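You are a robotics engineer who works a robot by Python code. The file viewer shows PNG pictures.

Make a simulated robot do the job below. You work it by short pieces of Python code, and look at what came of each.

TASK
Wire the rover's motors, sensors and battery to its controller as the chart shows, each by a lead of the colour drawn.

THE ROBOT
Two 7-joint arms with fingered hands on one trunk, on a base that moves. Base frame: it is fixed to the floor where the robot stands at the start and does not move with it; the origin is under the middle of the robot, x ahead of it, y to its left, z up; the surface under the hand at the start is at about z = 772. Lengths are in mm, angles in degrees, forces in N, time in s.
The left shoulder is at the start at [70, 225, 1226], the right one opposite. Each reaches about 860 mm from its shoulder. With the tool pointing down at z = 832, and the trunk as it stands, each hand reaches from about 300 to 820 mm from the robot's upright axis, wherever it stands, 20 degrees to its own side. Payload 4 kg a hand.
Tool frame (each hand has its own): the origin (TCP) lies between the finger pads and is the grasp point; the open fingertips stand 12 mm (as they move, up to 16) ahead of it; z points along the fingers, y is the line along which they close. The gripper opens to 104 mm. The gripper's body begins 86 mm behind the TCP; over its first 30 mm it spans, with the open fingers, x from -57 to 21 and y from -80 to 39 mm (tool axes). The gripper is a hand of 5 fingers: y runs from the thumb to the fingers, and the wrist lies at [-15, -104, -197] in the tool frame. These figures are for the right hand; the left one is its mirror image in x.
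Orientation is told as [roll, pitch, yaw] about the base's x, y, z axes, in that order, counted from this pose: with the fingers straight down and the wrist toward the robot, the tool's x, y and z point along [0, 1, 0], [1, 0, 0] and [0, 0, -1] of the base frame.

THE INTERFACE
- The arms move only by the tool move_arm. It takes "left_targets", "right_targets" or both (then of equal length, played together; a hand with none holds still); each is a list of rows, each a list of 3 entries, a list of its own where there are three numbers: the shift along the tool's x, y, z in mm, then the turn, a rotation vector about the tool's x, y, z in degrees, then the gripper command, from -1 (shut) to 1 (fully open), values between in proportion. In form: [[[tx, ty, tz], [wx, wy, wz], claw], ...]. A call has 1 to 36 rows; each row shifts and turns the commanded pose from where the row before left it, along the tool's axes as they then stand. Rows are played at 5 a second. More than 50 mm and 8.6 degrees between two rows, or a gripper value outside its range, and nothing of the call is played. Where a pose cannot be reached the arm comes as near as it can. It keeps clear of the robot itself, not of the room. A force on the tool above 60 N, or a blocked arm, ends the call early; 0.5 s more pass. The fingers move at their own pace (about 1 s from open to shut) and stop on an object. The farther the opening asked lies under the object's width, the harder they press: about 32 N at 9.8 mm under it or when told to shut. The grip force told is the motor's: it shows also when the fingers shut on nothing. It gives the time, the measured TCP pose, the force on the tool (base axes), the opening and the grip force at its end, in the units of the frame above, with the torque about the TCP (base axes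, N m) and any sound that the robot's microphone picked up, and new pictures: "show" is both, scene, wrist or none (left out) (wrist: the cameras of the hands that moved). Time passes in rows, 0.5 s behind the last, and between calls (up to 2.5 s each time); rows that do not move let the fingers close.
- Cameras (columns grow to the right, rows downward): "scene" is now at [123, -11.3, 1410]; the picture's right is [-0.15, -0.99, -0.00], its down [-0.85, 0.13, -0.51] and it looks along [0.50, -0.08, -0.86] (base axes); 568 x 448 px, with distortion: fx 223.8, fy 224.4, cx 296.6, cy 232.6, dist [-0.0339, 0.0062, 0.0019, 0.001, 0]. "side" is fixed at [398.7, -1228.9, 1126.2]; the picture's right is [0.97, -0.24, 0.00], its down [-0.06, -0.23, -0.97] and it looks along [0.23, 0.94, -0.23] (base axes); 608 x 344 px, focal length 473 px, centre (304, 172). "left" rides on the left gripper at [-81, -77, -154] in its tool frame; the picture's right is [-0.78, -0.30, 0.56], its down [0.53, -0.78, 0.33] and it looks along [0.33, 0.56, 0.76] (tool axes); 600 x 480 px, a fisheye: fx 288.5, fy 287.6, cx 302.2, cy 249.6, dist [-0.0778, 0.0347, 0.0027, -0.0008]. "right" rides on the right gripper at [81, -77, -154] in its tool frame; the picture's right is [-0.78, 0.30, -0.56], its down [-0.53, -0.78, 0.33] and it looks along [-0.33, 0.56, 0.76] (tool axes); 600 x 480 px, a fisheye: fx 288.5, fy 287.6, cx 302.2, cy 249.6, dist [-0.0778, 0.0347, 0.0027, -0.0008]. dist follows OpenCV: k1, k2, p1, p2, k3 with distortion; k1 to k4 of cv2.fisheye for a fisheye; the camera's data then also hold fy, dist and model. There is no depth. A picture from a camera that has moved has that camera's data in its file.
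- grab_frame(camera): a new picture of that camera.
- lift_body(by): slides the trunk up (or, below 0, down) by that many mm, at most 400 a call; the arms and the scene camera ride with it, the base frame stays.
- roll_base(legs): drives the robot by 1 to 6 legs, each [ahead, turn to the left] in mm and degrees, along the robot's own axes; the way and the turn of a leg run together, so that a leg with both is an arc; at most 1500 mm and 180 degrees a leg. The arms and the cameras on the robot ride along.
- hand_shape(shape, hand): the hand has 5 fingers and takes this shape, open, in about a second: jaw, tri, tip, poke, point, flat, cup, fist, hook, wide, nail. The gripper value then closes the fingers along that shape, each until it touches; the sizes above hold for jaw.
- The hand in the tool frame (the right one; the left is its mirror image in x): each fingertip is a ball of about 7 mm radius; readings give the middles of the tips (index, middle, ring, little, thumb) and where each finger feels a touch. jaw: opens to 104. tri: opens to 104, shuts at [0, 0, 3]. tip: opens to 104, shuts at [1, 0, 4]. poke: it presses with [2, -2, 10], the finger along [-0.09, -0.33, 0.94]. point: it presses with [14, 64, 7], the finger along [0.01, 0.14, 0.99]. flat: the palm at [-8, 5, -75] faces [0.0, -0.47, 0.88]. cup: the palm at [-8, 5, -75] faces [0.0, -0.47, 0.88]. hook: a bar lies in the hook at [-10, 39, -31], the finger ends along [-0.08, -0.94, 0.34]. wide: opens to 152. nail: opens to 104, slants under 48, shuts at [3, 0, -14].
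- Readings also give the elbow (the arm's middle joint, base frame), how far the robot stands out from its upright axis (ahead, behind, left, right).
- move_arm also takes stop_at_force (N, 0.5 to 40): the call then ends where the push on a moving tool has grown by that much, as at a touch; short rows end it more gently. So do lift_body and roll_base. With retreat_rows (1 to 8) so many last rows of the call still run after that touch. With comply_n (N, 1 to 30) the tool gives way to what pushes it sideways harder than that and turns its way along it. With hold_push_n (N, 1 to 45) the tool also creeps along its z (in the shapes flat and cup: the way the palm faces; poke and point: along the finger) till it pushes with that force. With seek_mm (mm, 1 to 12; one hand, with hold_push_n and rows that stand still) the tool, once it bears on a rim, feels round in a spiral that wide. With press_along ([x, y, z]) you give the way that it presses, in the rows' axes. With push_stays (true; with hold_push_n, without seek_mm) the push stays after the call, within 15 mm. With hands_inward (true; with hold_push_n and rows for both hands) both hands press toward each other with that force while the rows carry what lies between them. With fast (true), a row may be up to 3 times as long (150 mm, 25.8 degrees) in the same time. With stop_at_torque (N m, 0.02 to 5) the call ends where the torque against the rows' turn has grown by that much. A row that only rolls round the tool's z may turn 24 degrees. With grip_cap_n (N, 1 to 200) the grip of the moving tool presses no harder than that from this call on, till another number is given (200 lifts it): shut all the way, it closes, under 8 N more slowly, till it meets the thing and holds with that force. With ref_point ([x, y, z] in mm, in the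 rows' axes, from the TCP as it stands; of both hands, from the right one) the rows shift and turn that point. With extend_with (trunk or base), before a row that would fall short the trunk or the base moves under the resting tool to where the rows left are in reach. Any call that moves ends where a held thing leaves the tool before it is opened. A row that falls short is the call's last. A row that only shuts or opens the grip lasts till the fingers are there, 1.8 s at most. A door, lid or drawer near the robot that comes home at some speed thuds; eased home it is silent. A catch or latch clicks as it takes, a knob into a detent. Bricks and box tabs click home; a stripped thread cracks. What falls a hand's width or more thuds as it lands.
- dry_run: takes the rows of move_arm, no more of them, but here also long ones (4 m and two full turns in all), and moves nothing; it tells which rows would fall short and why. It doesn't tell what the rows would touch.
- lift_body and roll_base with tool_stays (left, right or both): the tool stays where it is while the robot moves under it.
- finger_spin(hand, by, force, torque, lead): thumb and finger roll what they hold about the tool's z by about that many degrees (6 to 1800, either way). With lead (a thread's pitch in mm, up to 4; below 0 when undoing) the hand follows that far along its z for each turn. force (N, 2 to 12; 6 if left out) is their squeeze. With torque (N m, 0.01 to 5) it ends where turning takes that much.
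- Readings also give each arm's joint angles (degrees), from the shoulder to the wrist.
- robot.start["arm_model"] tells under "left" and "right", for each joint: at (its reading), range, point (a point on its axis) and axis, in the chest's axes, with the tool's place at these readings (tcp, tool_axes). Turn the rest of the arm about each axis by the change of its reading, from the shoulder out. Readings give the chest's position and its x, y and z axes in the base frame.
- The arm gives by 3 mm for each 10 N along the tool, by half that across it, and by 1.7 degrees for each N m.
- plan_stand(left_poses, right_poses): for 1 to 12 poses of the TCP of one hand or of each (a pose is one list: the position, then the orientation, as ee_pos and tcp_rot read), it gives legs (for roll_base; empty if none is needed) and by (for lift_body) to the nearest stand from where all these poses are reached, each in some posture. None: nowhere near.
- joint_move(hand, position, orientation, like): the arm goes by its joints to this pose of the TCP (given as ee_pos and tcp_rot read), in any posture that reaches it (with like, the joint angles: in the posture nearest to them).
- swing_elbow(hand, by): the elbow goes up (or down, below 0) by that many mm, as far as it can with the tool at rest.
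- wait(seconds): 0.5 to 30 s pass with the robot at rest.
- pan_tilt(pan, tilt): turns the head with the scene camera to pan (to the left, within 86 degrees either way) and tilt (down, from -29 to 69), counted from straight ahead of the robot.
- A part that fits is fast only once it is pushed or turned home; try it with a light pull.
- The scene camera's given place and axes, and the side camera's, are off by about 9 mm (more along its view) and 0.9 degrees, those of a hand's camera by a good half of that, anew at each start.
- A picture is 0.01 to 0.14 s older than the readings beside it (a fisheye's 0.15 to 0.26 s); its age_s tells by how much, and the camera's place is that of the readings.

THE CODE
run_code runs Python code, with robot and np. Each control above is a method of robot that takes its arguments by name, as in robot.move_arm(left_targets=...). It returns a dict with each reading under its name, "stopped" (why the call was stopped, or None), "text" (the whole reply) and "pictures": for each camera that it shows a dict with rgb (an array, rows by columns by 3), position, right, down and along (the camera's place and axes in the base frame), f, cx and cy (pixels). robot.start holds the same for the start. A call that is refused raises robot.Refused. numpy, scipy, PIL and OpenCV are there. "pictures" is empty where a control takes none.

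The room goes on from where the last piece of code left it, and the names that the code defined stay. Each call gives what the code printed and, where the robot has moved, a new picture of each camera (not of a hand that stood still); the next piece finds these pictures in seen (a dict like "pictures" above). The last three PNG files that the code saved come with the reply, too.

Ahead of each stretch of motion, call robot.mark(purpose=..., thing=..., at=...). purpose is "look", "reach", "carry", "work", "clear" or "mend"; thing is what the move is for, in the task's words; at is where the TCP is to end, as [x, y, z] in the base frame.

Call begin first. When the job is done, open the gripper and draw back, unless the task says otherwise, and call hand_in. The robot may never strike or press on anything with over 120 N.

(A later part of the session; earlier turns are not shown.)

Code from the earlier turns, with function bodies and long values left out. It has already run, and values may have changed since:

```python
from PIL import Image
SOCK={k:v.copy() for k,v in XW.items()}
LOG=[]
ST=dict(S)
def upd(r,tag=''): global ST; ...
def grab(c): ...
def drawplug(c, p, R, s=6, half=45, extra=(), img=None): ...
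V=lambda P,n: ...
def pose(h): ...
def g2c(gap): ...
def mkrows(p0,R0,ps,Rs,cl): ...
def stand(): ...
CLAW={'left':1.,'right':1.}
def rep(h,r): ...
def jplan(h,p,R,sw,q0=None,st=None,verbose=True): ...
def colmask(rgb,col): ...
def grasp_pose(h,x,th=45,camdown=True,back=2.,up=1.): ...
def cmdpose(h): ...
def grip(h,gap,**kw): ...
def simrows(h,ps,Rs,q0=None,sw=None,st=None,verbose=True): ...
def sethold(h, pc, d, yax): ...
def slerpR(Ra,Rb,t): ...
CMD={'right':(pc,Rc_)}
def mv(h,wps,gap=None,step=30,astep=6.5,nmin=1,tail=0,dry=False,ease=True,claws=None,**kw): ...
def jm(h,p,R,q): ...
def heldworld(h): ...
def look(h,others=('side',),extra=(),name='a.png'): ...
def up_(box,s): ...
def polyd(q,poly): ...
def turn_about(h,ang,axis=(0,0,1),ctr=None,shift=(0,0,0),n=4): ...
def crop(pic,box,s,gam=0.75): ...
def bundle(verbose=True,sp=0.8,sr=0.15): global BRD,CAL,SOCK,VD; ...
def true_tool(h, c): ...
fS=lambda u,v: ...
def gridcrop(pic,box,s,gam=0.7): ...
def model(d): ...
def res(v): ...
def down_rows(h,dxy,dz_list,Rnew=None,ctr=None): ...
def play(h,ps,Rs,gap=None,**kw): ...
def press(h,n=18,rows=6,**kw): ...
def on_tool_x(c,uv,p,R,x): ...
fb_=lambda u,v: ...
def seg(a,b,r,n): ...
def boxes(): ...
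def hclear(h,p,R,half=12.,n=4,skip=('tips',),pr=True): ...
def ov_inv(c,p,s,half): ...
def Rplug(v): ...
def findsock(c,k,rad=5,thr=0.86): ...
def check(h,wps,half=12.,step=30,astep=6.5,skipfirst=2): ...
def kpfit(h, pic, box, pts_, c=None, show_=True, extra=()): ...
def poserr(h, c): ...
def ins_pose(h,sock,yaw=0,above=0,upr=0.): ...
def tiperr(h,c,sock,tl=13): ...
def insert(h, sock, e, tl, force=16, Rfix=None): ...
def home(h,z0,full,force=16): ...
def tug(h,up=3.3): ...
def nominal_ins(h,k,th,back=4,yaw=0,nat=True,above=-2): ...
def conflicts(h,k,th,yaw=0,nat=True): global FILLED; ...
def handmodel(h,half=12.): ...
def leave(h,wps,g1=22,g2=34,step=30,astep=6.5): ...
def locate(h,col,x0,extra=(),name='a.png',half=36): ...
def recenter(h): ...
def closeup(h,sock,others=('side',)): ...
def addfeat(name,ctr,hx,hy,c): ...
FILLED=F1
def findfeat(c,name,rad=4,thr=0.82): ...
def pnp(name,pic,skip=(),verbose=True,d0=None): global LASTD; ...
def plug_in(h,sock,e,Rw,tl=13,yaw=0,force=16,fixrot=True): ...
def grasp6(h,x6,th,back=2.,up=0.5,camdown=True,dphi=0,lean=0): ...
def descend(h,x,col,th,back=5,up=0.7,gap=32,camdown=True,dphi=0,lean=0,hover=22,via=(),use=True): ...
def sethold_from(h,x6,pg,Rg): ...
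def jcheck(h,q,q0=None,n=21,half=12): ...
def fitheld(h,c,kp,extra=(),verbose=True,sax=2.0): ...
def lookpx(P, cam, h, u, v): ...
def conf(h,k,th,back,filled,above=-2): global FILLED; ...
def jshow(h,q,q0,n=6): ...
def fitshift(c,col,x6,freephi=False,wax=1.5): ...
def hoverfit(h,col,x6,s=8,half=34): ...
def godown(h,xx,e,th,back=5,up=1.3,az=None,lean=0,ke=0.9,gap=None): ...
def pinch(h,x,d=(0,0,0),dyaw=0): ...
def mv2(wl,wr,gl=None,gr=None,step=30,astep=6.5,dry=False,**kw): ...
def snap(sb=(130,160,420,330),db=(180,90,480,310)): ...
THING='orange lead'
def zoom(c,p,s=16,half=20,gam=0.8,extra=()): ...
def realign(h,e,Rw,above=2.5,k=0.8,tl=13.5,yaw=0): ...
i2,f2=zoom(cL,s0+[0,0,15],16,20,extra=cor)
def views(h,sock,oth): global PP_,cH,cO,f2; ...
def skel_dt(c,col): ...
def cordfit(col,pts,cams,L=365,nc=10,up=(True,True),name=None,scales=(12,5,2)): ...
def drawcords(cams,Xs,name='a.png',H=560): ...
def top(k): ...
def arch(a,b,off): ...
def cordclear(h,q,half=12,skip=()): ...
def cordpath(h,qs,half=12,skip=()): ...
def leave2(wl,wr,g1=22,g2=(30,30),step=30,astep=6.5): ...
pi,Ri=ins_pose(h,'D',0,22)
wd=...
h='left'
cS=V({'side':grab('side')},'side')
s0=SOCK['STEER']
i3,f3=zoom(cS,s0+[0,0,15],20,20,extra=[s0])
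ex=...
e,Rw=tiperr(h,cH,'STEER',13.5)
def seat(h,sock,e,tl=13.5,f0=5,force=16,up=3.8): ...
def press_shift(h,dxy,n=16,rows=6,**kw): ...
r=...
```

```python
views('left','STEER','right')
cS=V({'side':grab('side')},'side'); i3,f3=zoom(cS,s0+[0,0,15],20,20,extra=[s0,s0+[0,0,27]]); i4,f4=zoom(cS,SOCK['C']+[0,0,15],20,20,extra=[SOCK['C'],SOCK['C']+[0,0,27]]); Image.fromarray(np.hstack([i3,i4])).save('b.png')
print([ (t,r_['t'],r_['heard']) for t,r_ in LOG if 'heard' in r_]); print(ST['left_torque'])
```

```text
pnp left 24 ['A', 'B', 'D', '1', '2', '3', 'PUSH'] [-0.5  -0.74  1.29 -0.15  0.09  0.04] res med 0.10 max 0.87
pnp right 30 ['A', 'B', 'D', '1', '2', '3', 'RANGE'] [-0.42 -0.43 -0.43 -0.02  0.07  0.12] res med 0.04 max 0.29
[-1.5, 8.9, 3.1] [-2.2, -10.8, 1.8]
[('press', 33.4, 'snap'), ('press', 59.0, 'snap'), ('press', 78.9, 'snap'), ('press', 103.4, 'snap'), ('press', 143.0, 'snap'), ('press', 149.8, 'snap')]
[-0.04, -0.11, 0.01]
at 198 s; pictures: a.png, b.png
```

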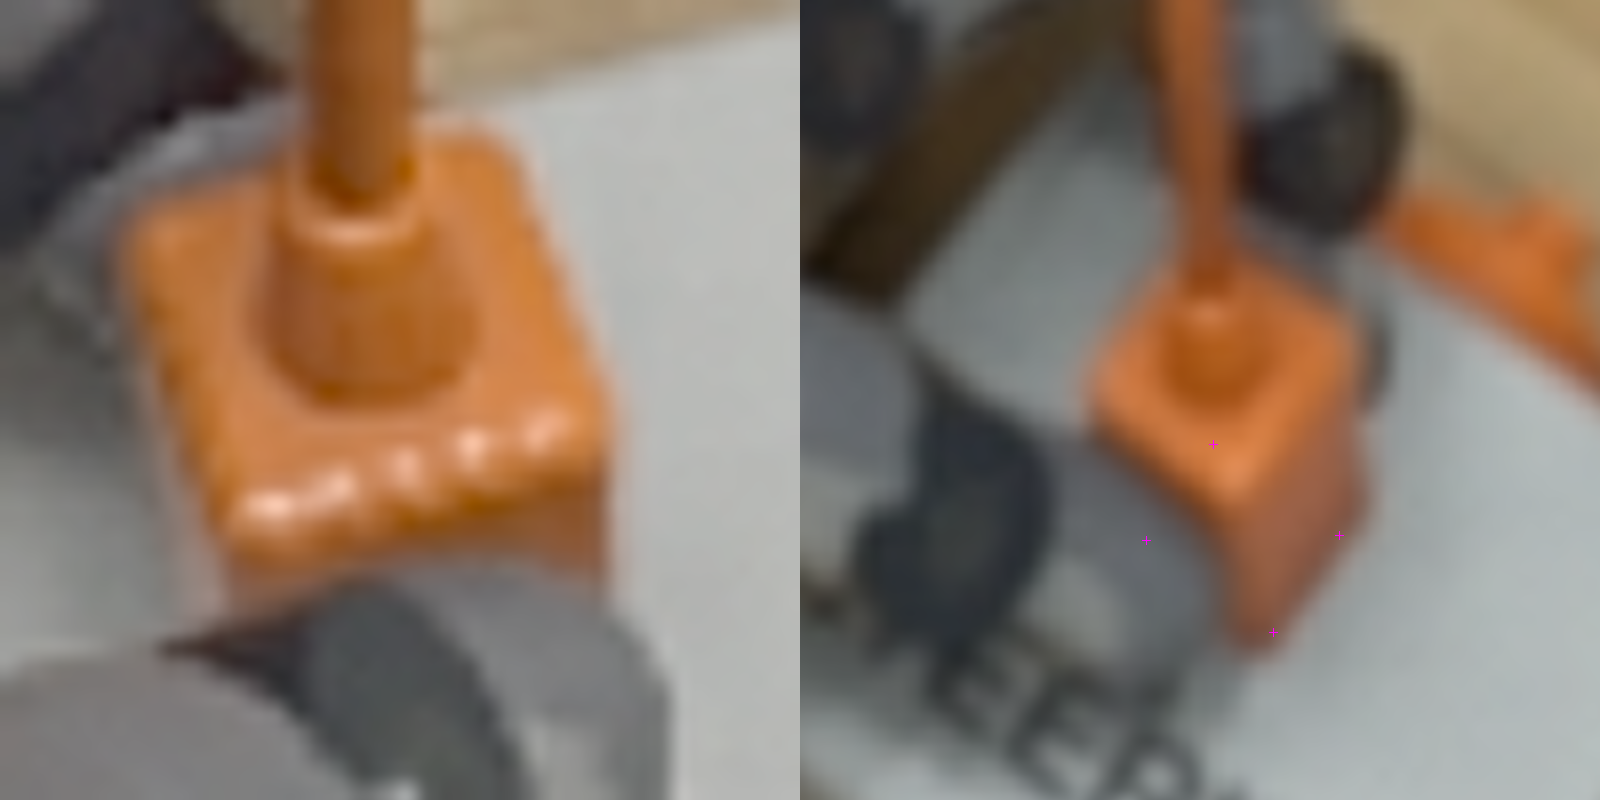

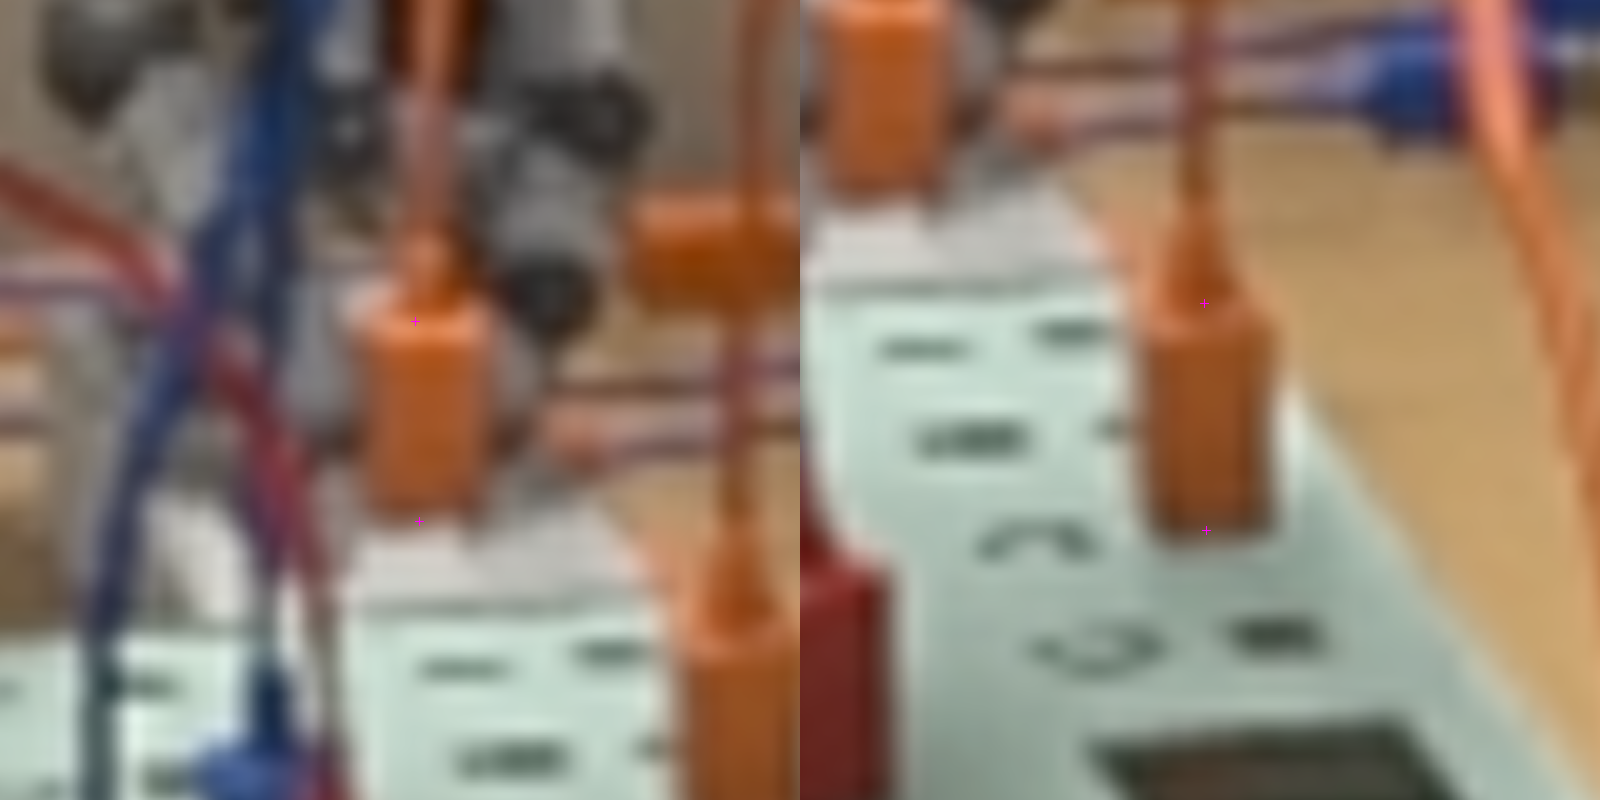

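```python
print([(r_['t'],r_['left_torque'] if r_['left_ft_force'][2]>8 else r_['right_torque'],r_['left_ft_force'] if r_['left_ft_force'][2]>8 else r_['right_ft_force']) for t,r_ in LOG if t=='press'])
r=press_shift(h,[-2.6,0],17,7); print(r['left_torque'])
if 'heard' in r: 
    p,R=CMD[h]; CMD[h]=(p,R); pa_=pose(h)[0]; tgt=np.array([p[0]+2.2,p[1],pa_[2]+4.5]); r=play(h,[(p+tgt)/2,tgt,tgt],[R]*3); FILLED.add('STEER')
P=look(h,('right','side'),[SOCK['STEER']])
```

```text
[(33.4, [0.04, -0.07, 0.01], [-0.5, -3.2, 16.2]), (59.0, [-0.06, 0.04, -0.03], [-0.2, 3.6, 13.6]), (78.9, [-0.04, -0.13, 0.02], [2.8, -0.3, 14.6]), (103.4, [0.02, -0.03, 0.01], [-3.0, -0.8, 16.6]), (143.0, [0.02, 0.01, 0.02], [-0.8, -1.1, 14.4]), (149.8, [-0.02, -0.01, 0.0], [-1.5, 2.8, 14.7]), (193.9, [-0.04, -0.03, -0.02], [-3.8, 0.8, 12.2]), (195.4, [-0.08, -0.01, -0.02], [-6.4, 3.8, 20.5]), (197.1, [-0.04, -0.11, 0.01], [-0.8, -0.5, 16.5])]
t 199.2 stop: None | pos [585.5 -39.1 822.2] rpy [-33.7  -1.1   0.2] F [2.3, 0.7, 16.5] gap 9.4 32.2
   q [-22.1, 48.5, -14.2, 107.1, 60.4, -23.6, 18.8] sw 52 clear 121/77 chest z 1307.7
    left_mean force : [2.48, 0.5, 16.06]
    left_touch : [[-1.2, 10.5, 3.5], None, None, None, [-2.1, -5.4, 2.8]]
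    right_mean force : [0.0, -0.02, -0.19]
    right_touch : [[1.0, 6.2, 3.2], None, None, None, [0.1, -9.4, 2.2]]
    left joints allow a turn about the tool's z of : [0.0, -110.0]
   sank 2.5 cmd [579.7  -38.8  814.19]
[-0.05, -0.17, 0.01]
at 199 s; pictures: scene, side, a.png
```

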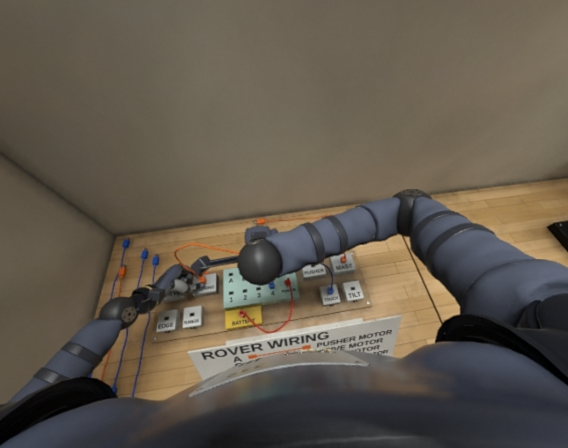

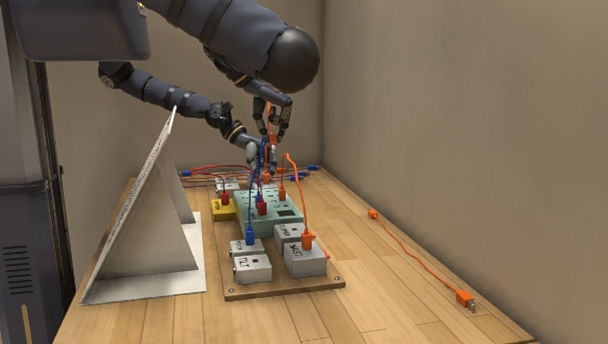

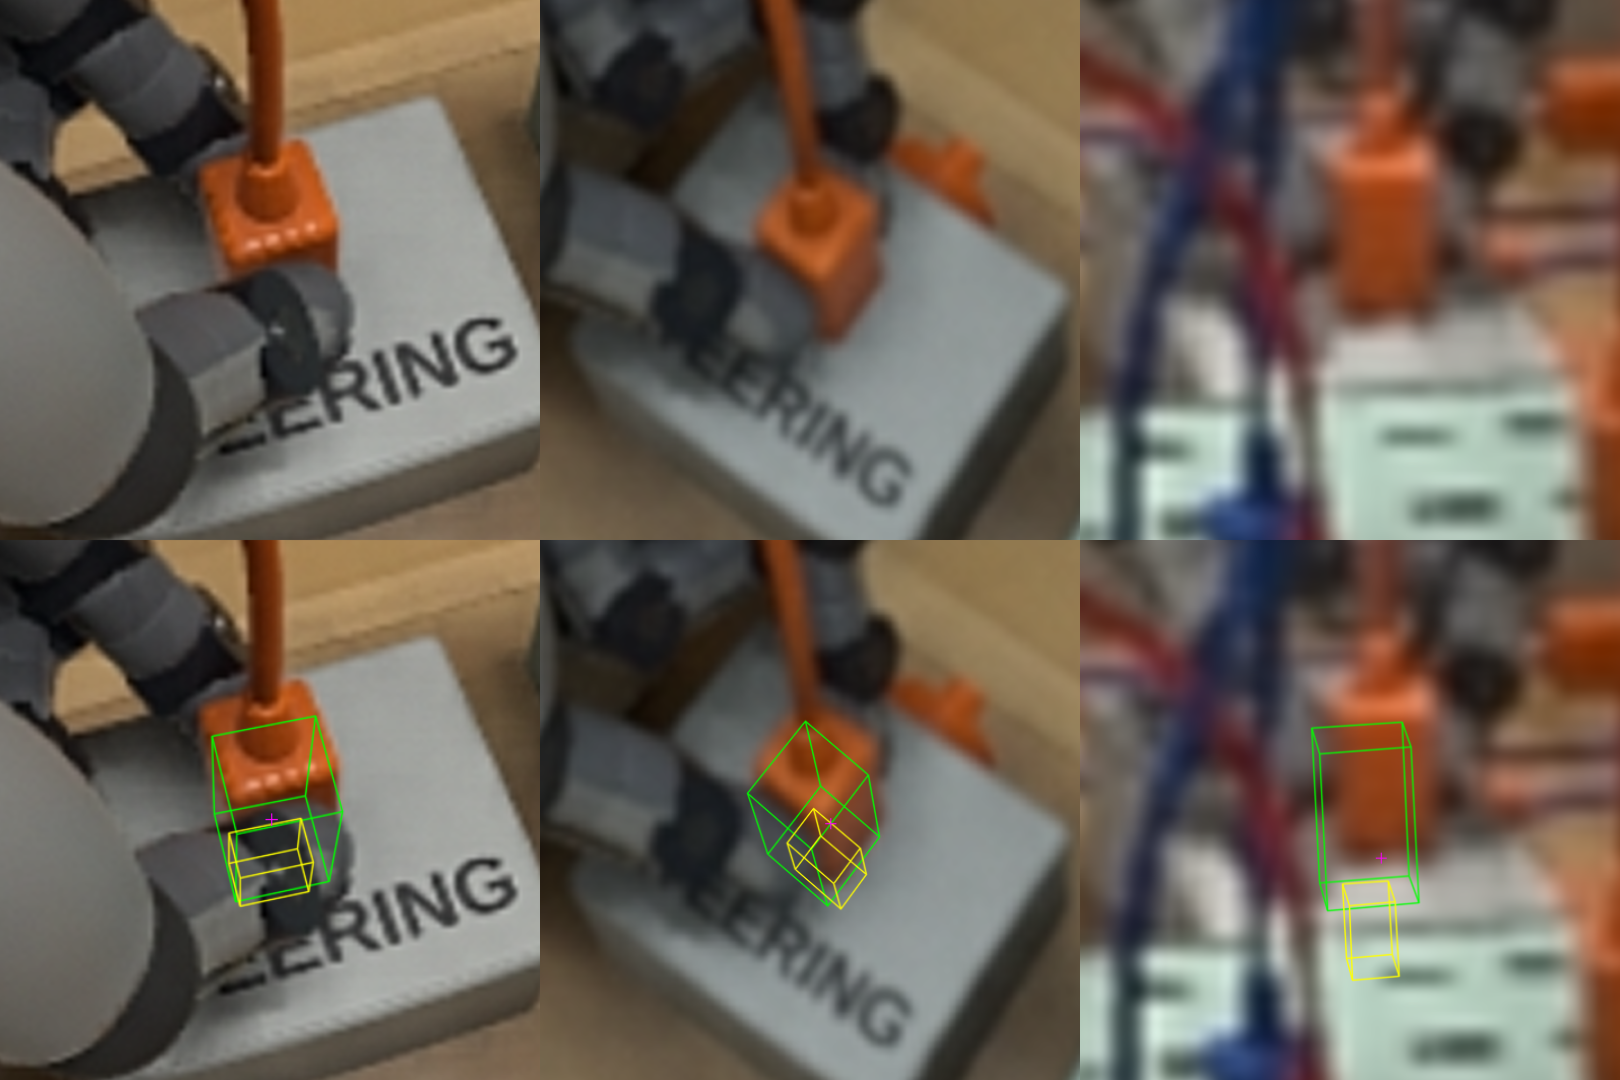

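```python
r=press_shift(h,[0.8,0],27,7); print(r['left_torque'])
if 'heard' in r: 
    p,R=CMD[h]; pa_=pose(h)[0]; tgt=np.array([p[0]+2.5,p[1],pa_[2]+5]); r=play(h,[(p+tgt)/2,tgt,tgt],[R]*3); FILLED.add('STEER')
P=look(h,('right','side'),[SOCK['STEER']])
```

```text
t 200.8 stop: None | pos [584.3 -37.9 821.5] rpy [-33.9  -1.3   0. ] F [-1.1, 2.3, 26.0] gap 9.4 31.8
   q [-21.5, 48.7, -15.1, 106.1, 61.7, -22.8, 17.6] sw 52 clear 122/77 chest z 1309.0
    left_mean force : [-2.22, 2.33, 25.83]
    left_touch : [[-2.1, 9.8, 3.3], None, None, None, [-3.8, -5.8, 2.1]]
    right_mean force : [0.02, 0.13, -0.11]
    right_touch : [[1.0, 6.1, 4.1], None, None, None, [0.3, -9.7, 2.9]]
    left joints allow a turn about the tool's z of : [0.0, -110.0]
   sank 0.7 cmd [580.71 -38.88 808.18]
[-0.11, -0.1, -0.06]
at 201 s; pictures: scene, side, a.png
```

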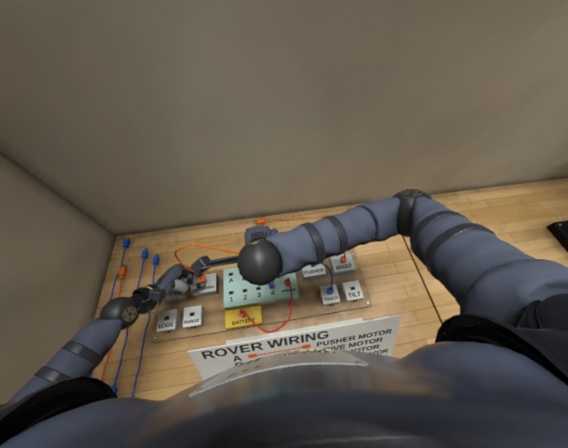

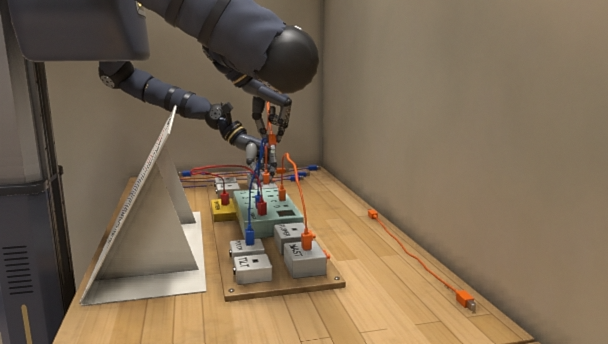

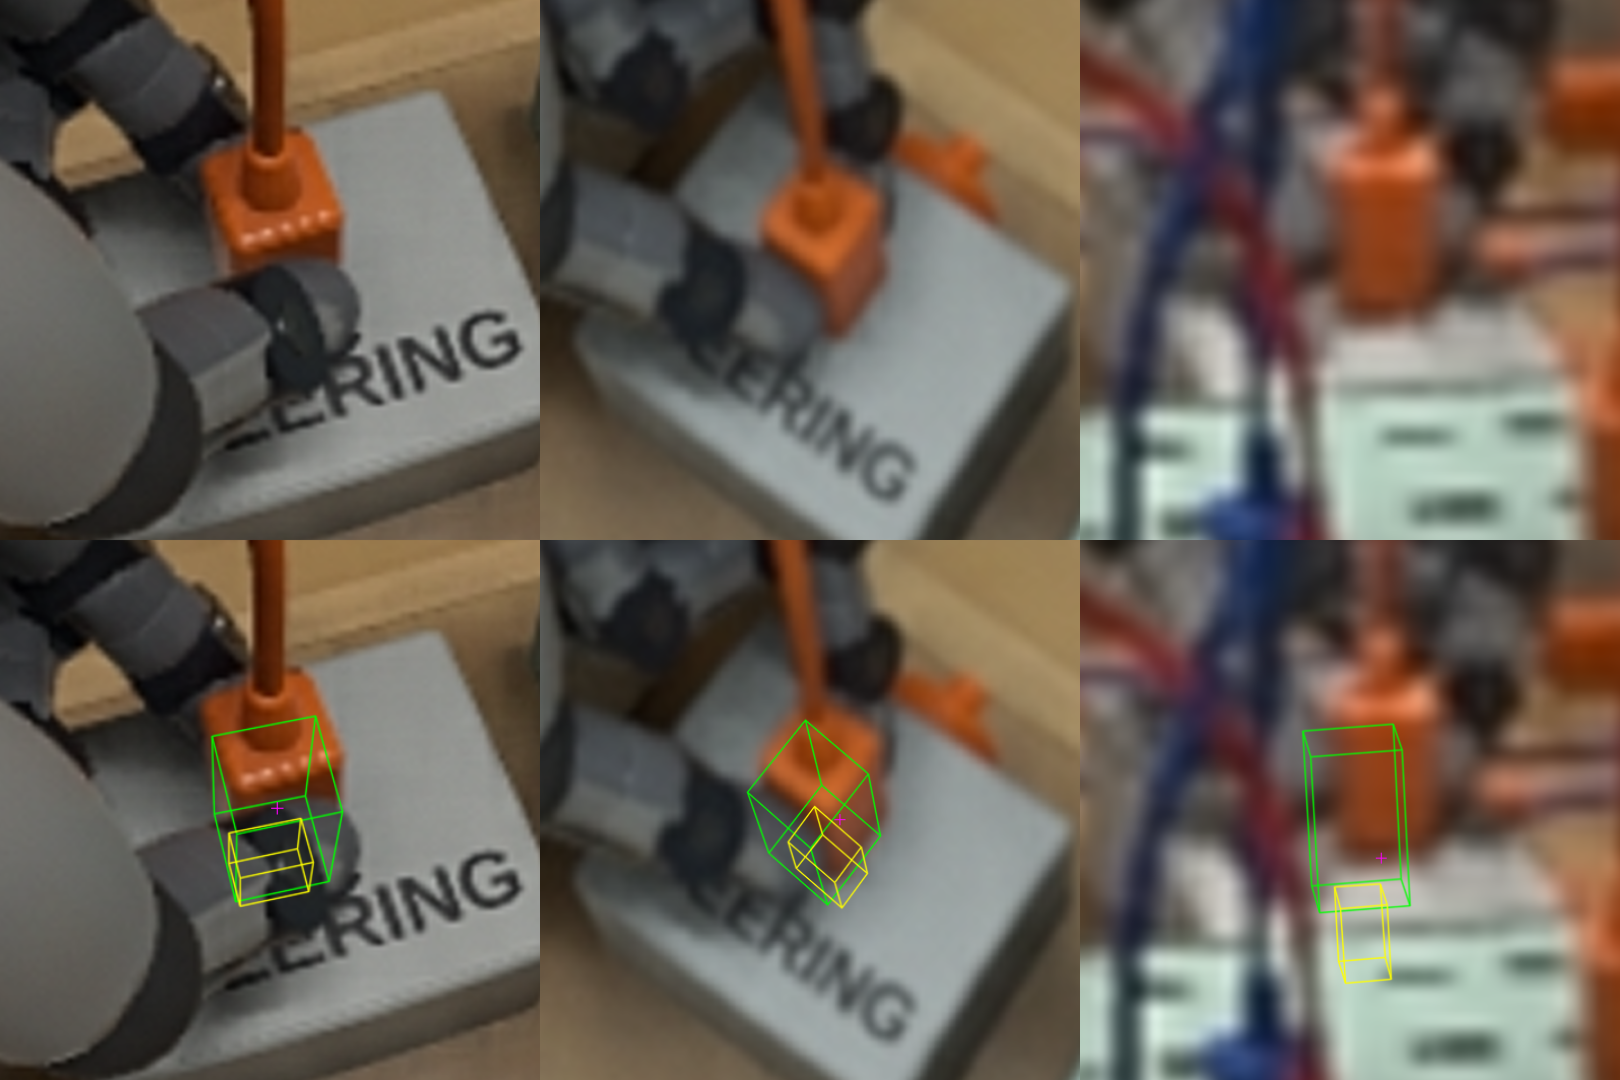

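```python
views('left','STEER','right')
cS=V({'side':grab('side')},'side')
def seated(c,k,s=16,half=25):
    Rw=np.array([[0,0,-1.],[1,0,0],[0,-1,0]]).T; return drawplug(c,SOCK[k]+[0,0,13.5],Rw,s,half)[1]
Image.fromarray(np.vstack([np.hstack([seated(cc,k,14,20) for cc in(cH,cO,cS)]) for k in('STEER','C')])).save('b.png')
```

```text
pnp left 24 ['A', 'B', 'D', '1', '2', '3', 'PUSH', 'EDGE'] [ 0.18 -2.1   1.08 -0.22  0.08  0.06] res med 0.10 max 0.84
pnp right 31 ['A', 'B', 'D', '1', '2', '3', 'RANGE'] [ 0.97 -0.5  -0.47  0.05  0.18  0.1 ] res med 0.05 max 0.33
[-1.6, 10.3, 2.5] [-4.2, -10.0, 3.0]
at 201 s; pictures: a.png, b.png
```

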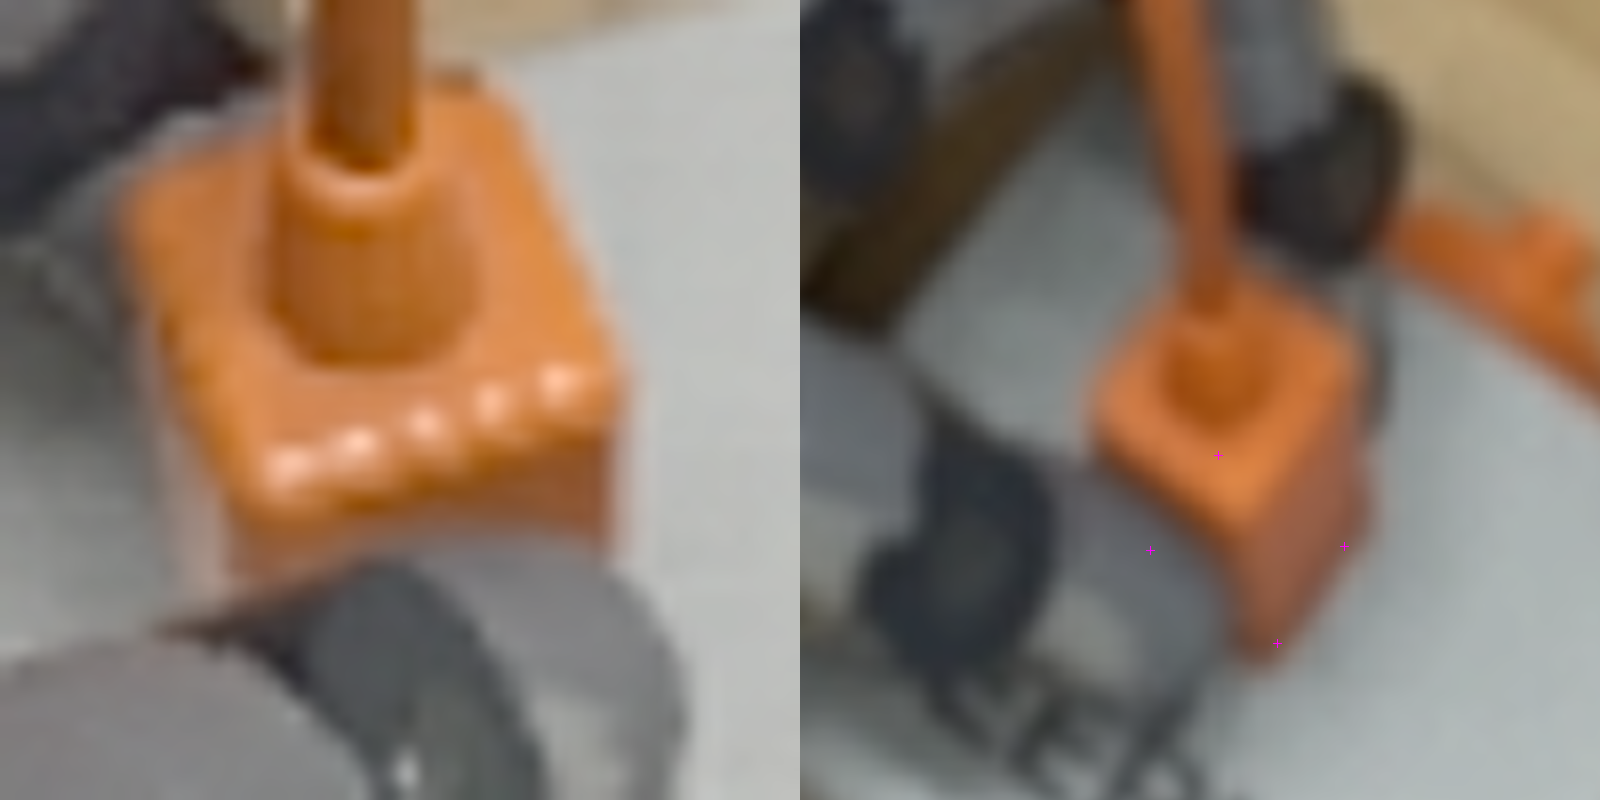

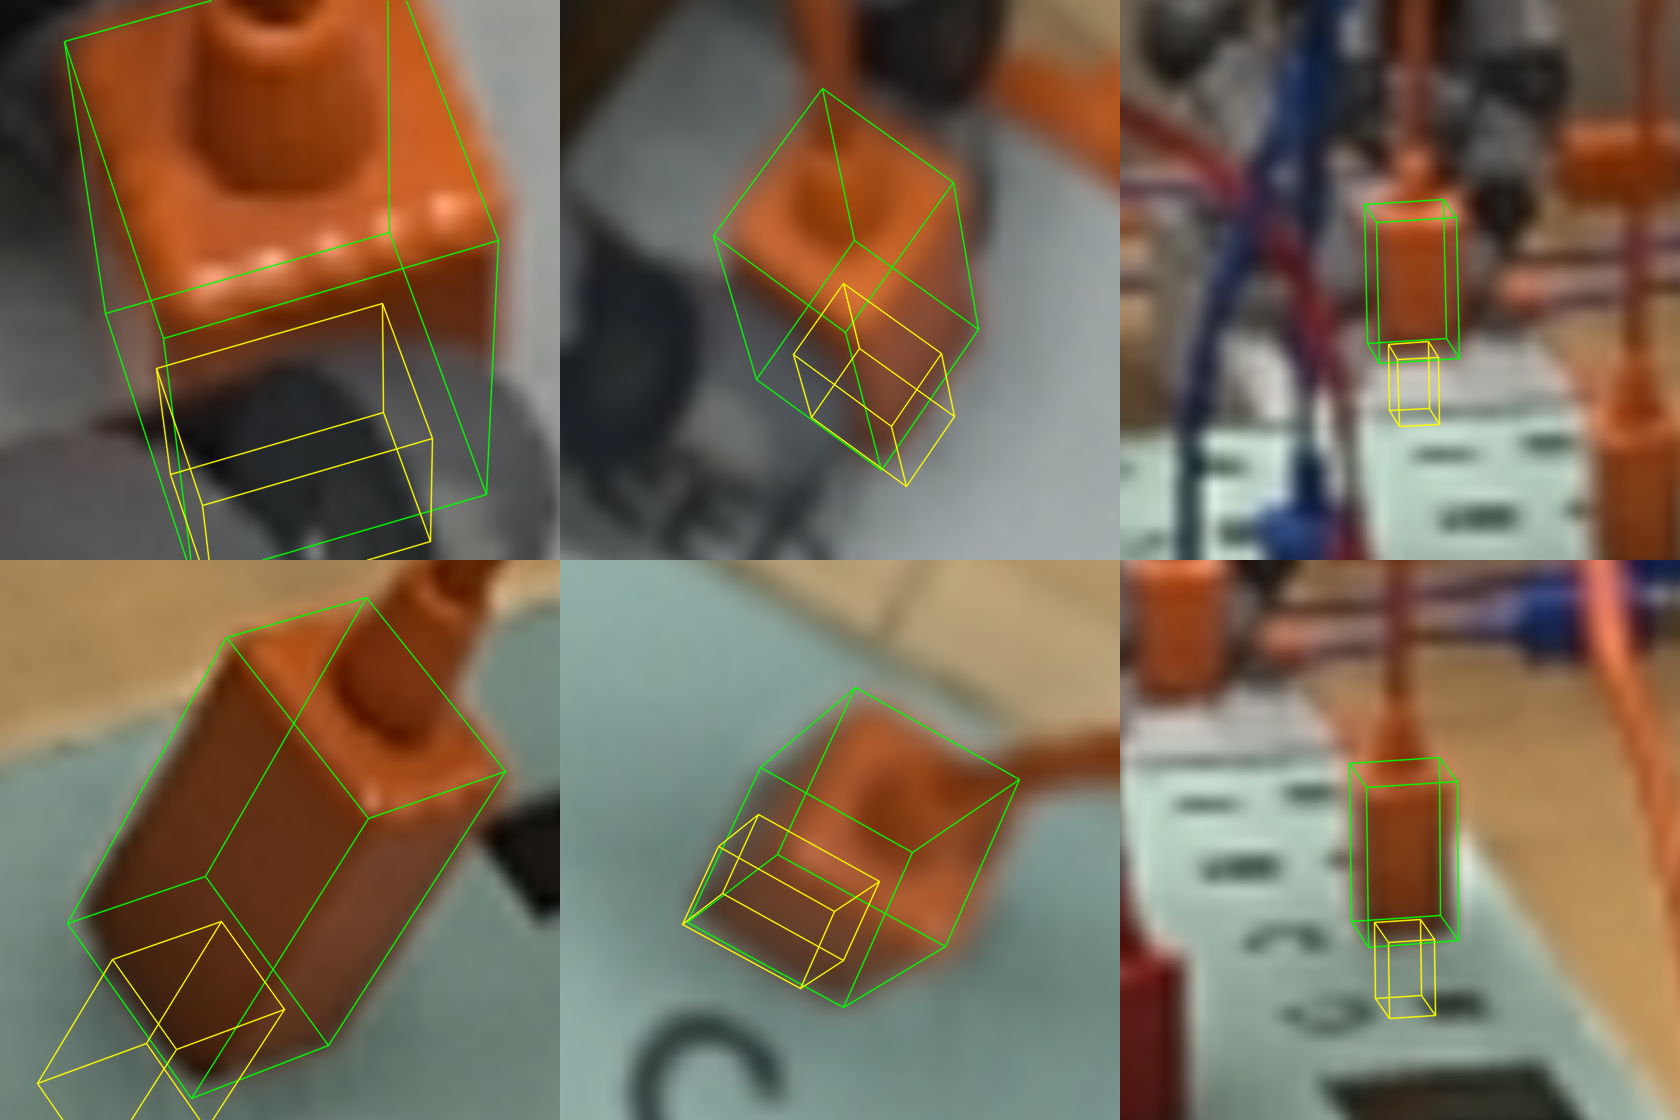

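```python
p,R=CMD[h]; robot.mark(purpose='work',thing=THING,at=[584,-39.5,830.5])
ps=[np.array([p[0]+1.5,p[1]-0.4,817.]),np.array([p[0]+3,p[1]-0.6,825.]),np.array([p[0]+3.2,p[1]-0.6,829.5]),np.array([p[0]+3.2,p[1]-0.6,829.5])]
r=play(h,ps,[R]*4); print(r['left_torque'])
views('left','STEER','right'); cS=V({'side':grab('side')},'side')
Image.fromarray(np.hstack([seated(cc,'STEER',14,20) for cc in(cH,cO,cS)])).save('b.png')
```

```text
t 201.7 stop: None | pos [585.8 -39.2 824.7] rpy [-33.    0.2  -0. ] F [1.9, -1.9, -7.8] gap 8.6 31.9
   q [-22.4, 48.0, -13.2, 108.3, 57.8, -26.3, 21.2] sw 51 clear 120/79 chest z 1307.4
    left_touch : [[-1.7, 9.5, 3.0], None, None, None, [-0.9, -5.5, 1.9]]
    right_touch : [[0.7, 5.6, 3.4], None, None, None, [0.7, -10.3, 3.0]]
    left joints allow a turn about the tool's z of : [0.0, -100.0]
[0.02, -0.02, 0.02]
pnp left 24 ['A', 'B', 'D', '1', '2', '3', 'PUSH', 'EDGE'] [ 0.14  0.86  0.22 -0.05  0.17 -0.03] res med 0.10 max 0.81
pnp right 31 ['A', 'B', 'D', '1', '2', '3', 'RANGE'] [-0.51  0.75  0.1   0.05  0.06 -0.02] res med 0.05 max 0.53
[-0.5, 12.0, 4.2] [0.0, -10.9, 1.7]
at 202 s; pictures: scene, right, left, side, a.png, b.png
```

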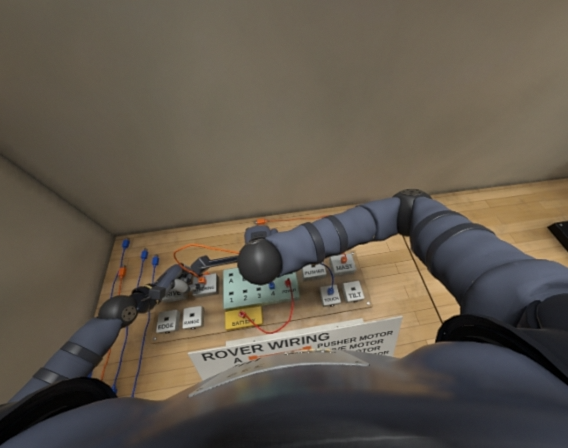

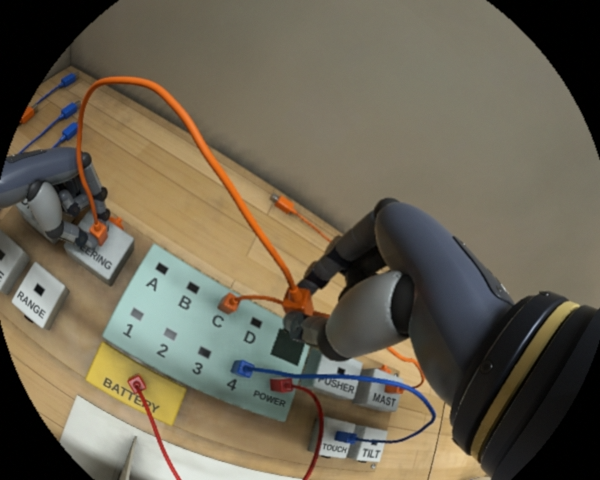

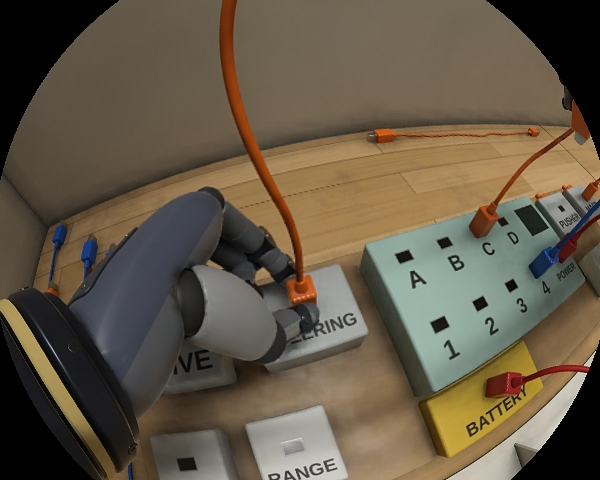

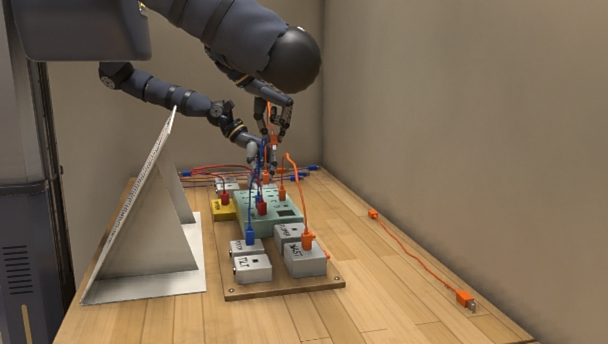

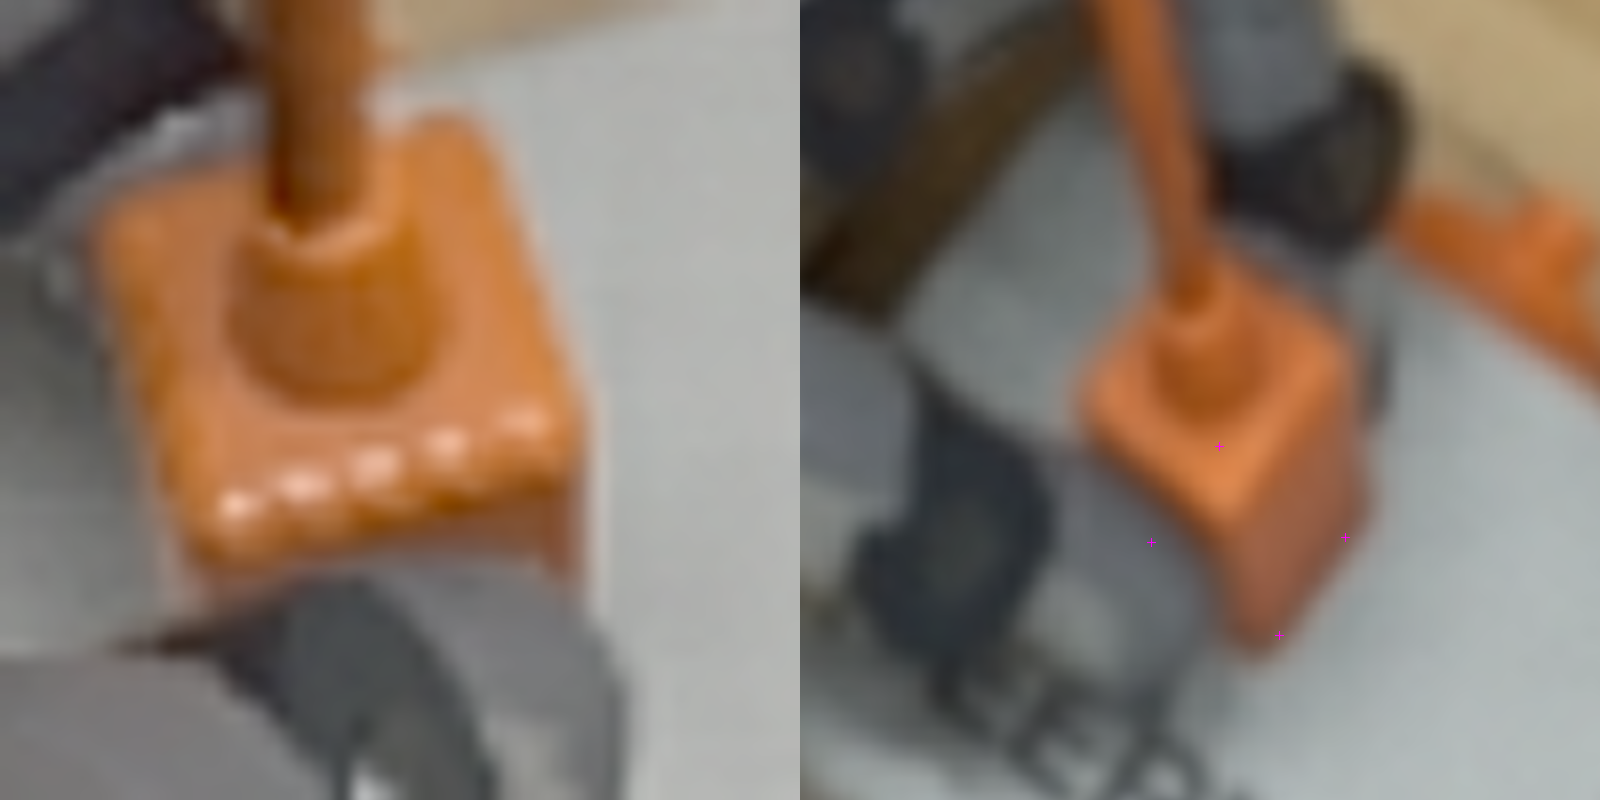

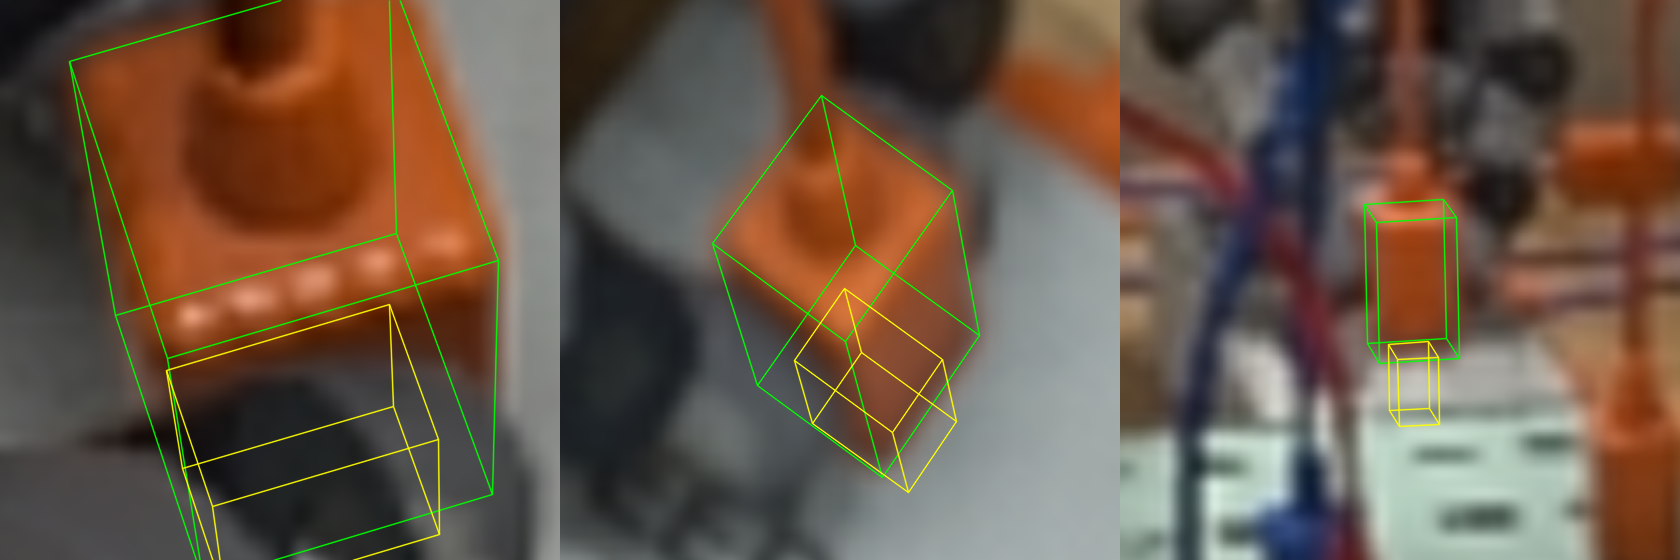

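```python
FILLED.add('STEER'); p,R=CMD['left']
robot.mark(purpose='clear',thing=THING,at=(p-R[:,2]*70+[-5,0,15]).tolist())
r=leave('left',[(p-R[:,2]*30+[0,0,4],R),(p-R[:,2]*70+[-5,5,10],R)],g2=30)
h='right'; robot.mark(purpose='carry',thing=THING,at=pi.tolist())
r=mv(h,wd[:2],step=18,astep=5,grip_cap_n=12,stop_at_force=8); print(r['right_fingertips'][0],r['right_fingertips'][4])
P=snap()
```

```text
t 204.7 stop: None | pos [580.2   5.  896.1] rpy [-33.1   0.    0. ] F [-0.6, 0.3, -0.8] gap 29.4 0.0
   q [-33.3, 61.9, -0.8, 116.5, 69.0, -24.7, 23.6] sw 61 clear 153/30 chest z 1308.4
    right_touch : [[1.3, 6.8, 3.6], None, None, None, [0.5, -9.8, 3.1]]
    left joints allow a turn about the tool's z of : [0.0, -150.0]
t 208.5 stop: None | pos [ 556.2 -231.6  886.4] rpy [ 5.9 -0.1 -0. ] F [0.5, 0.1, 1.3] gap 7.7 11.7
   q [49.9, 14.5, -101.0, 115.3, 8.7, -93.6, 105.2] sw 100 clear 49/245 chest z 1308.4
    right_touch : [[1.2, 7.0, 4.0], None, None, None, [-0.5, -9.3, 3.1]]
    right joints allow a turn about the tool's z of : [70.0, -200.0]
[0.8, 10.9, 5.1] [0.0, -14.3, 3.0]
at 208 s; pictures: scene, right, left, side, a.png, b.png, c.png
```

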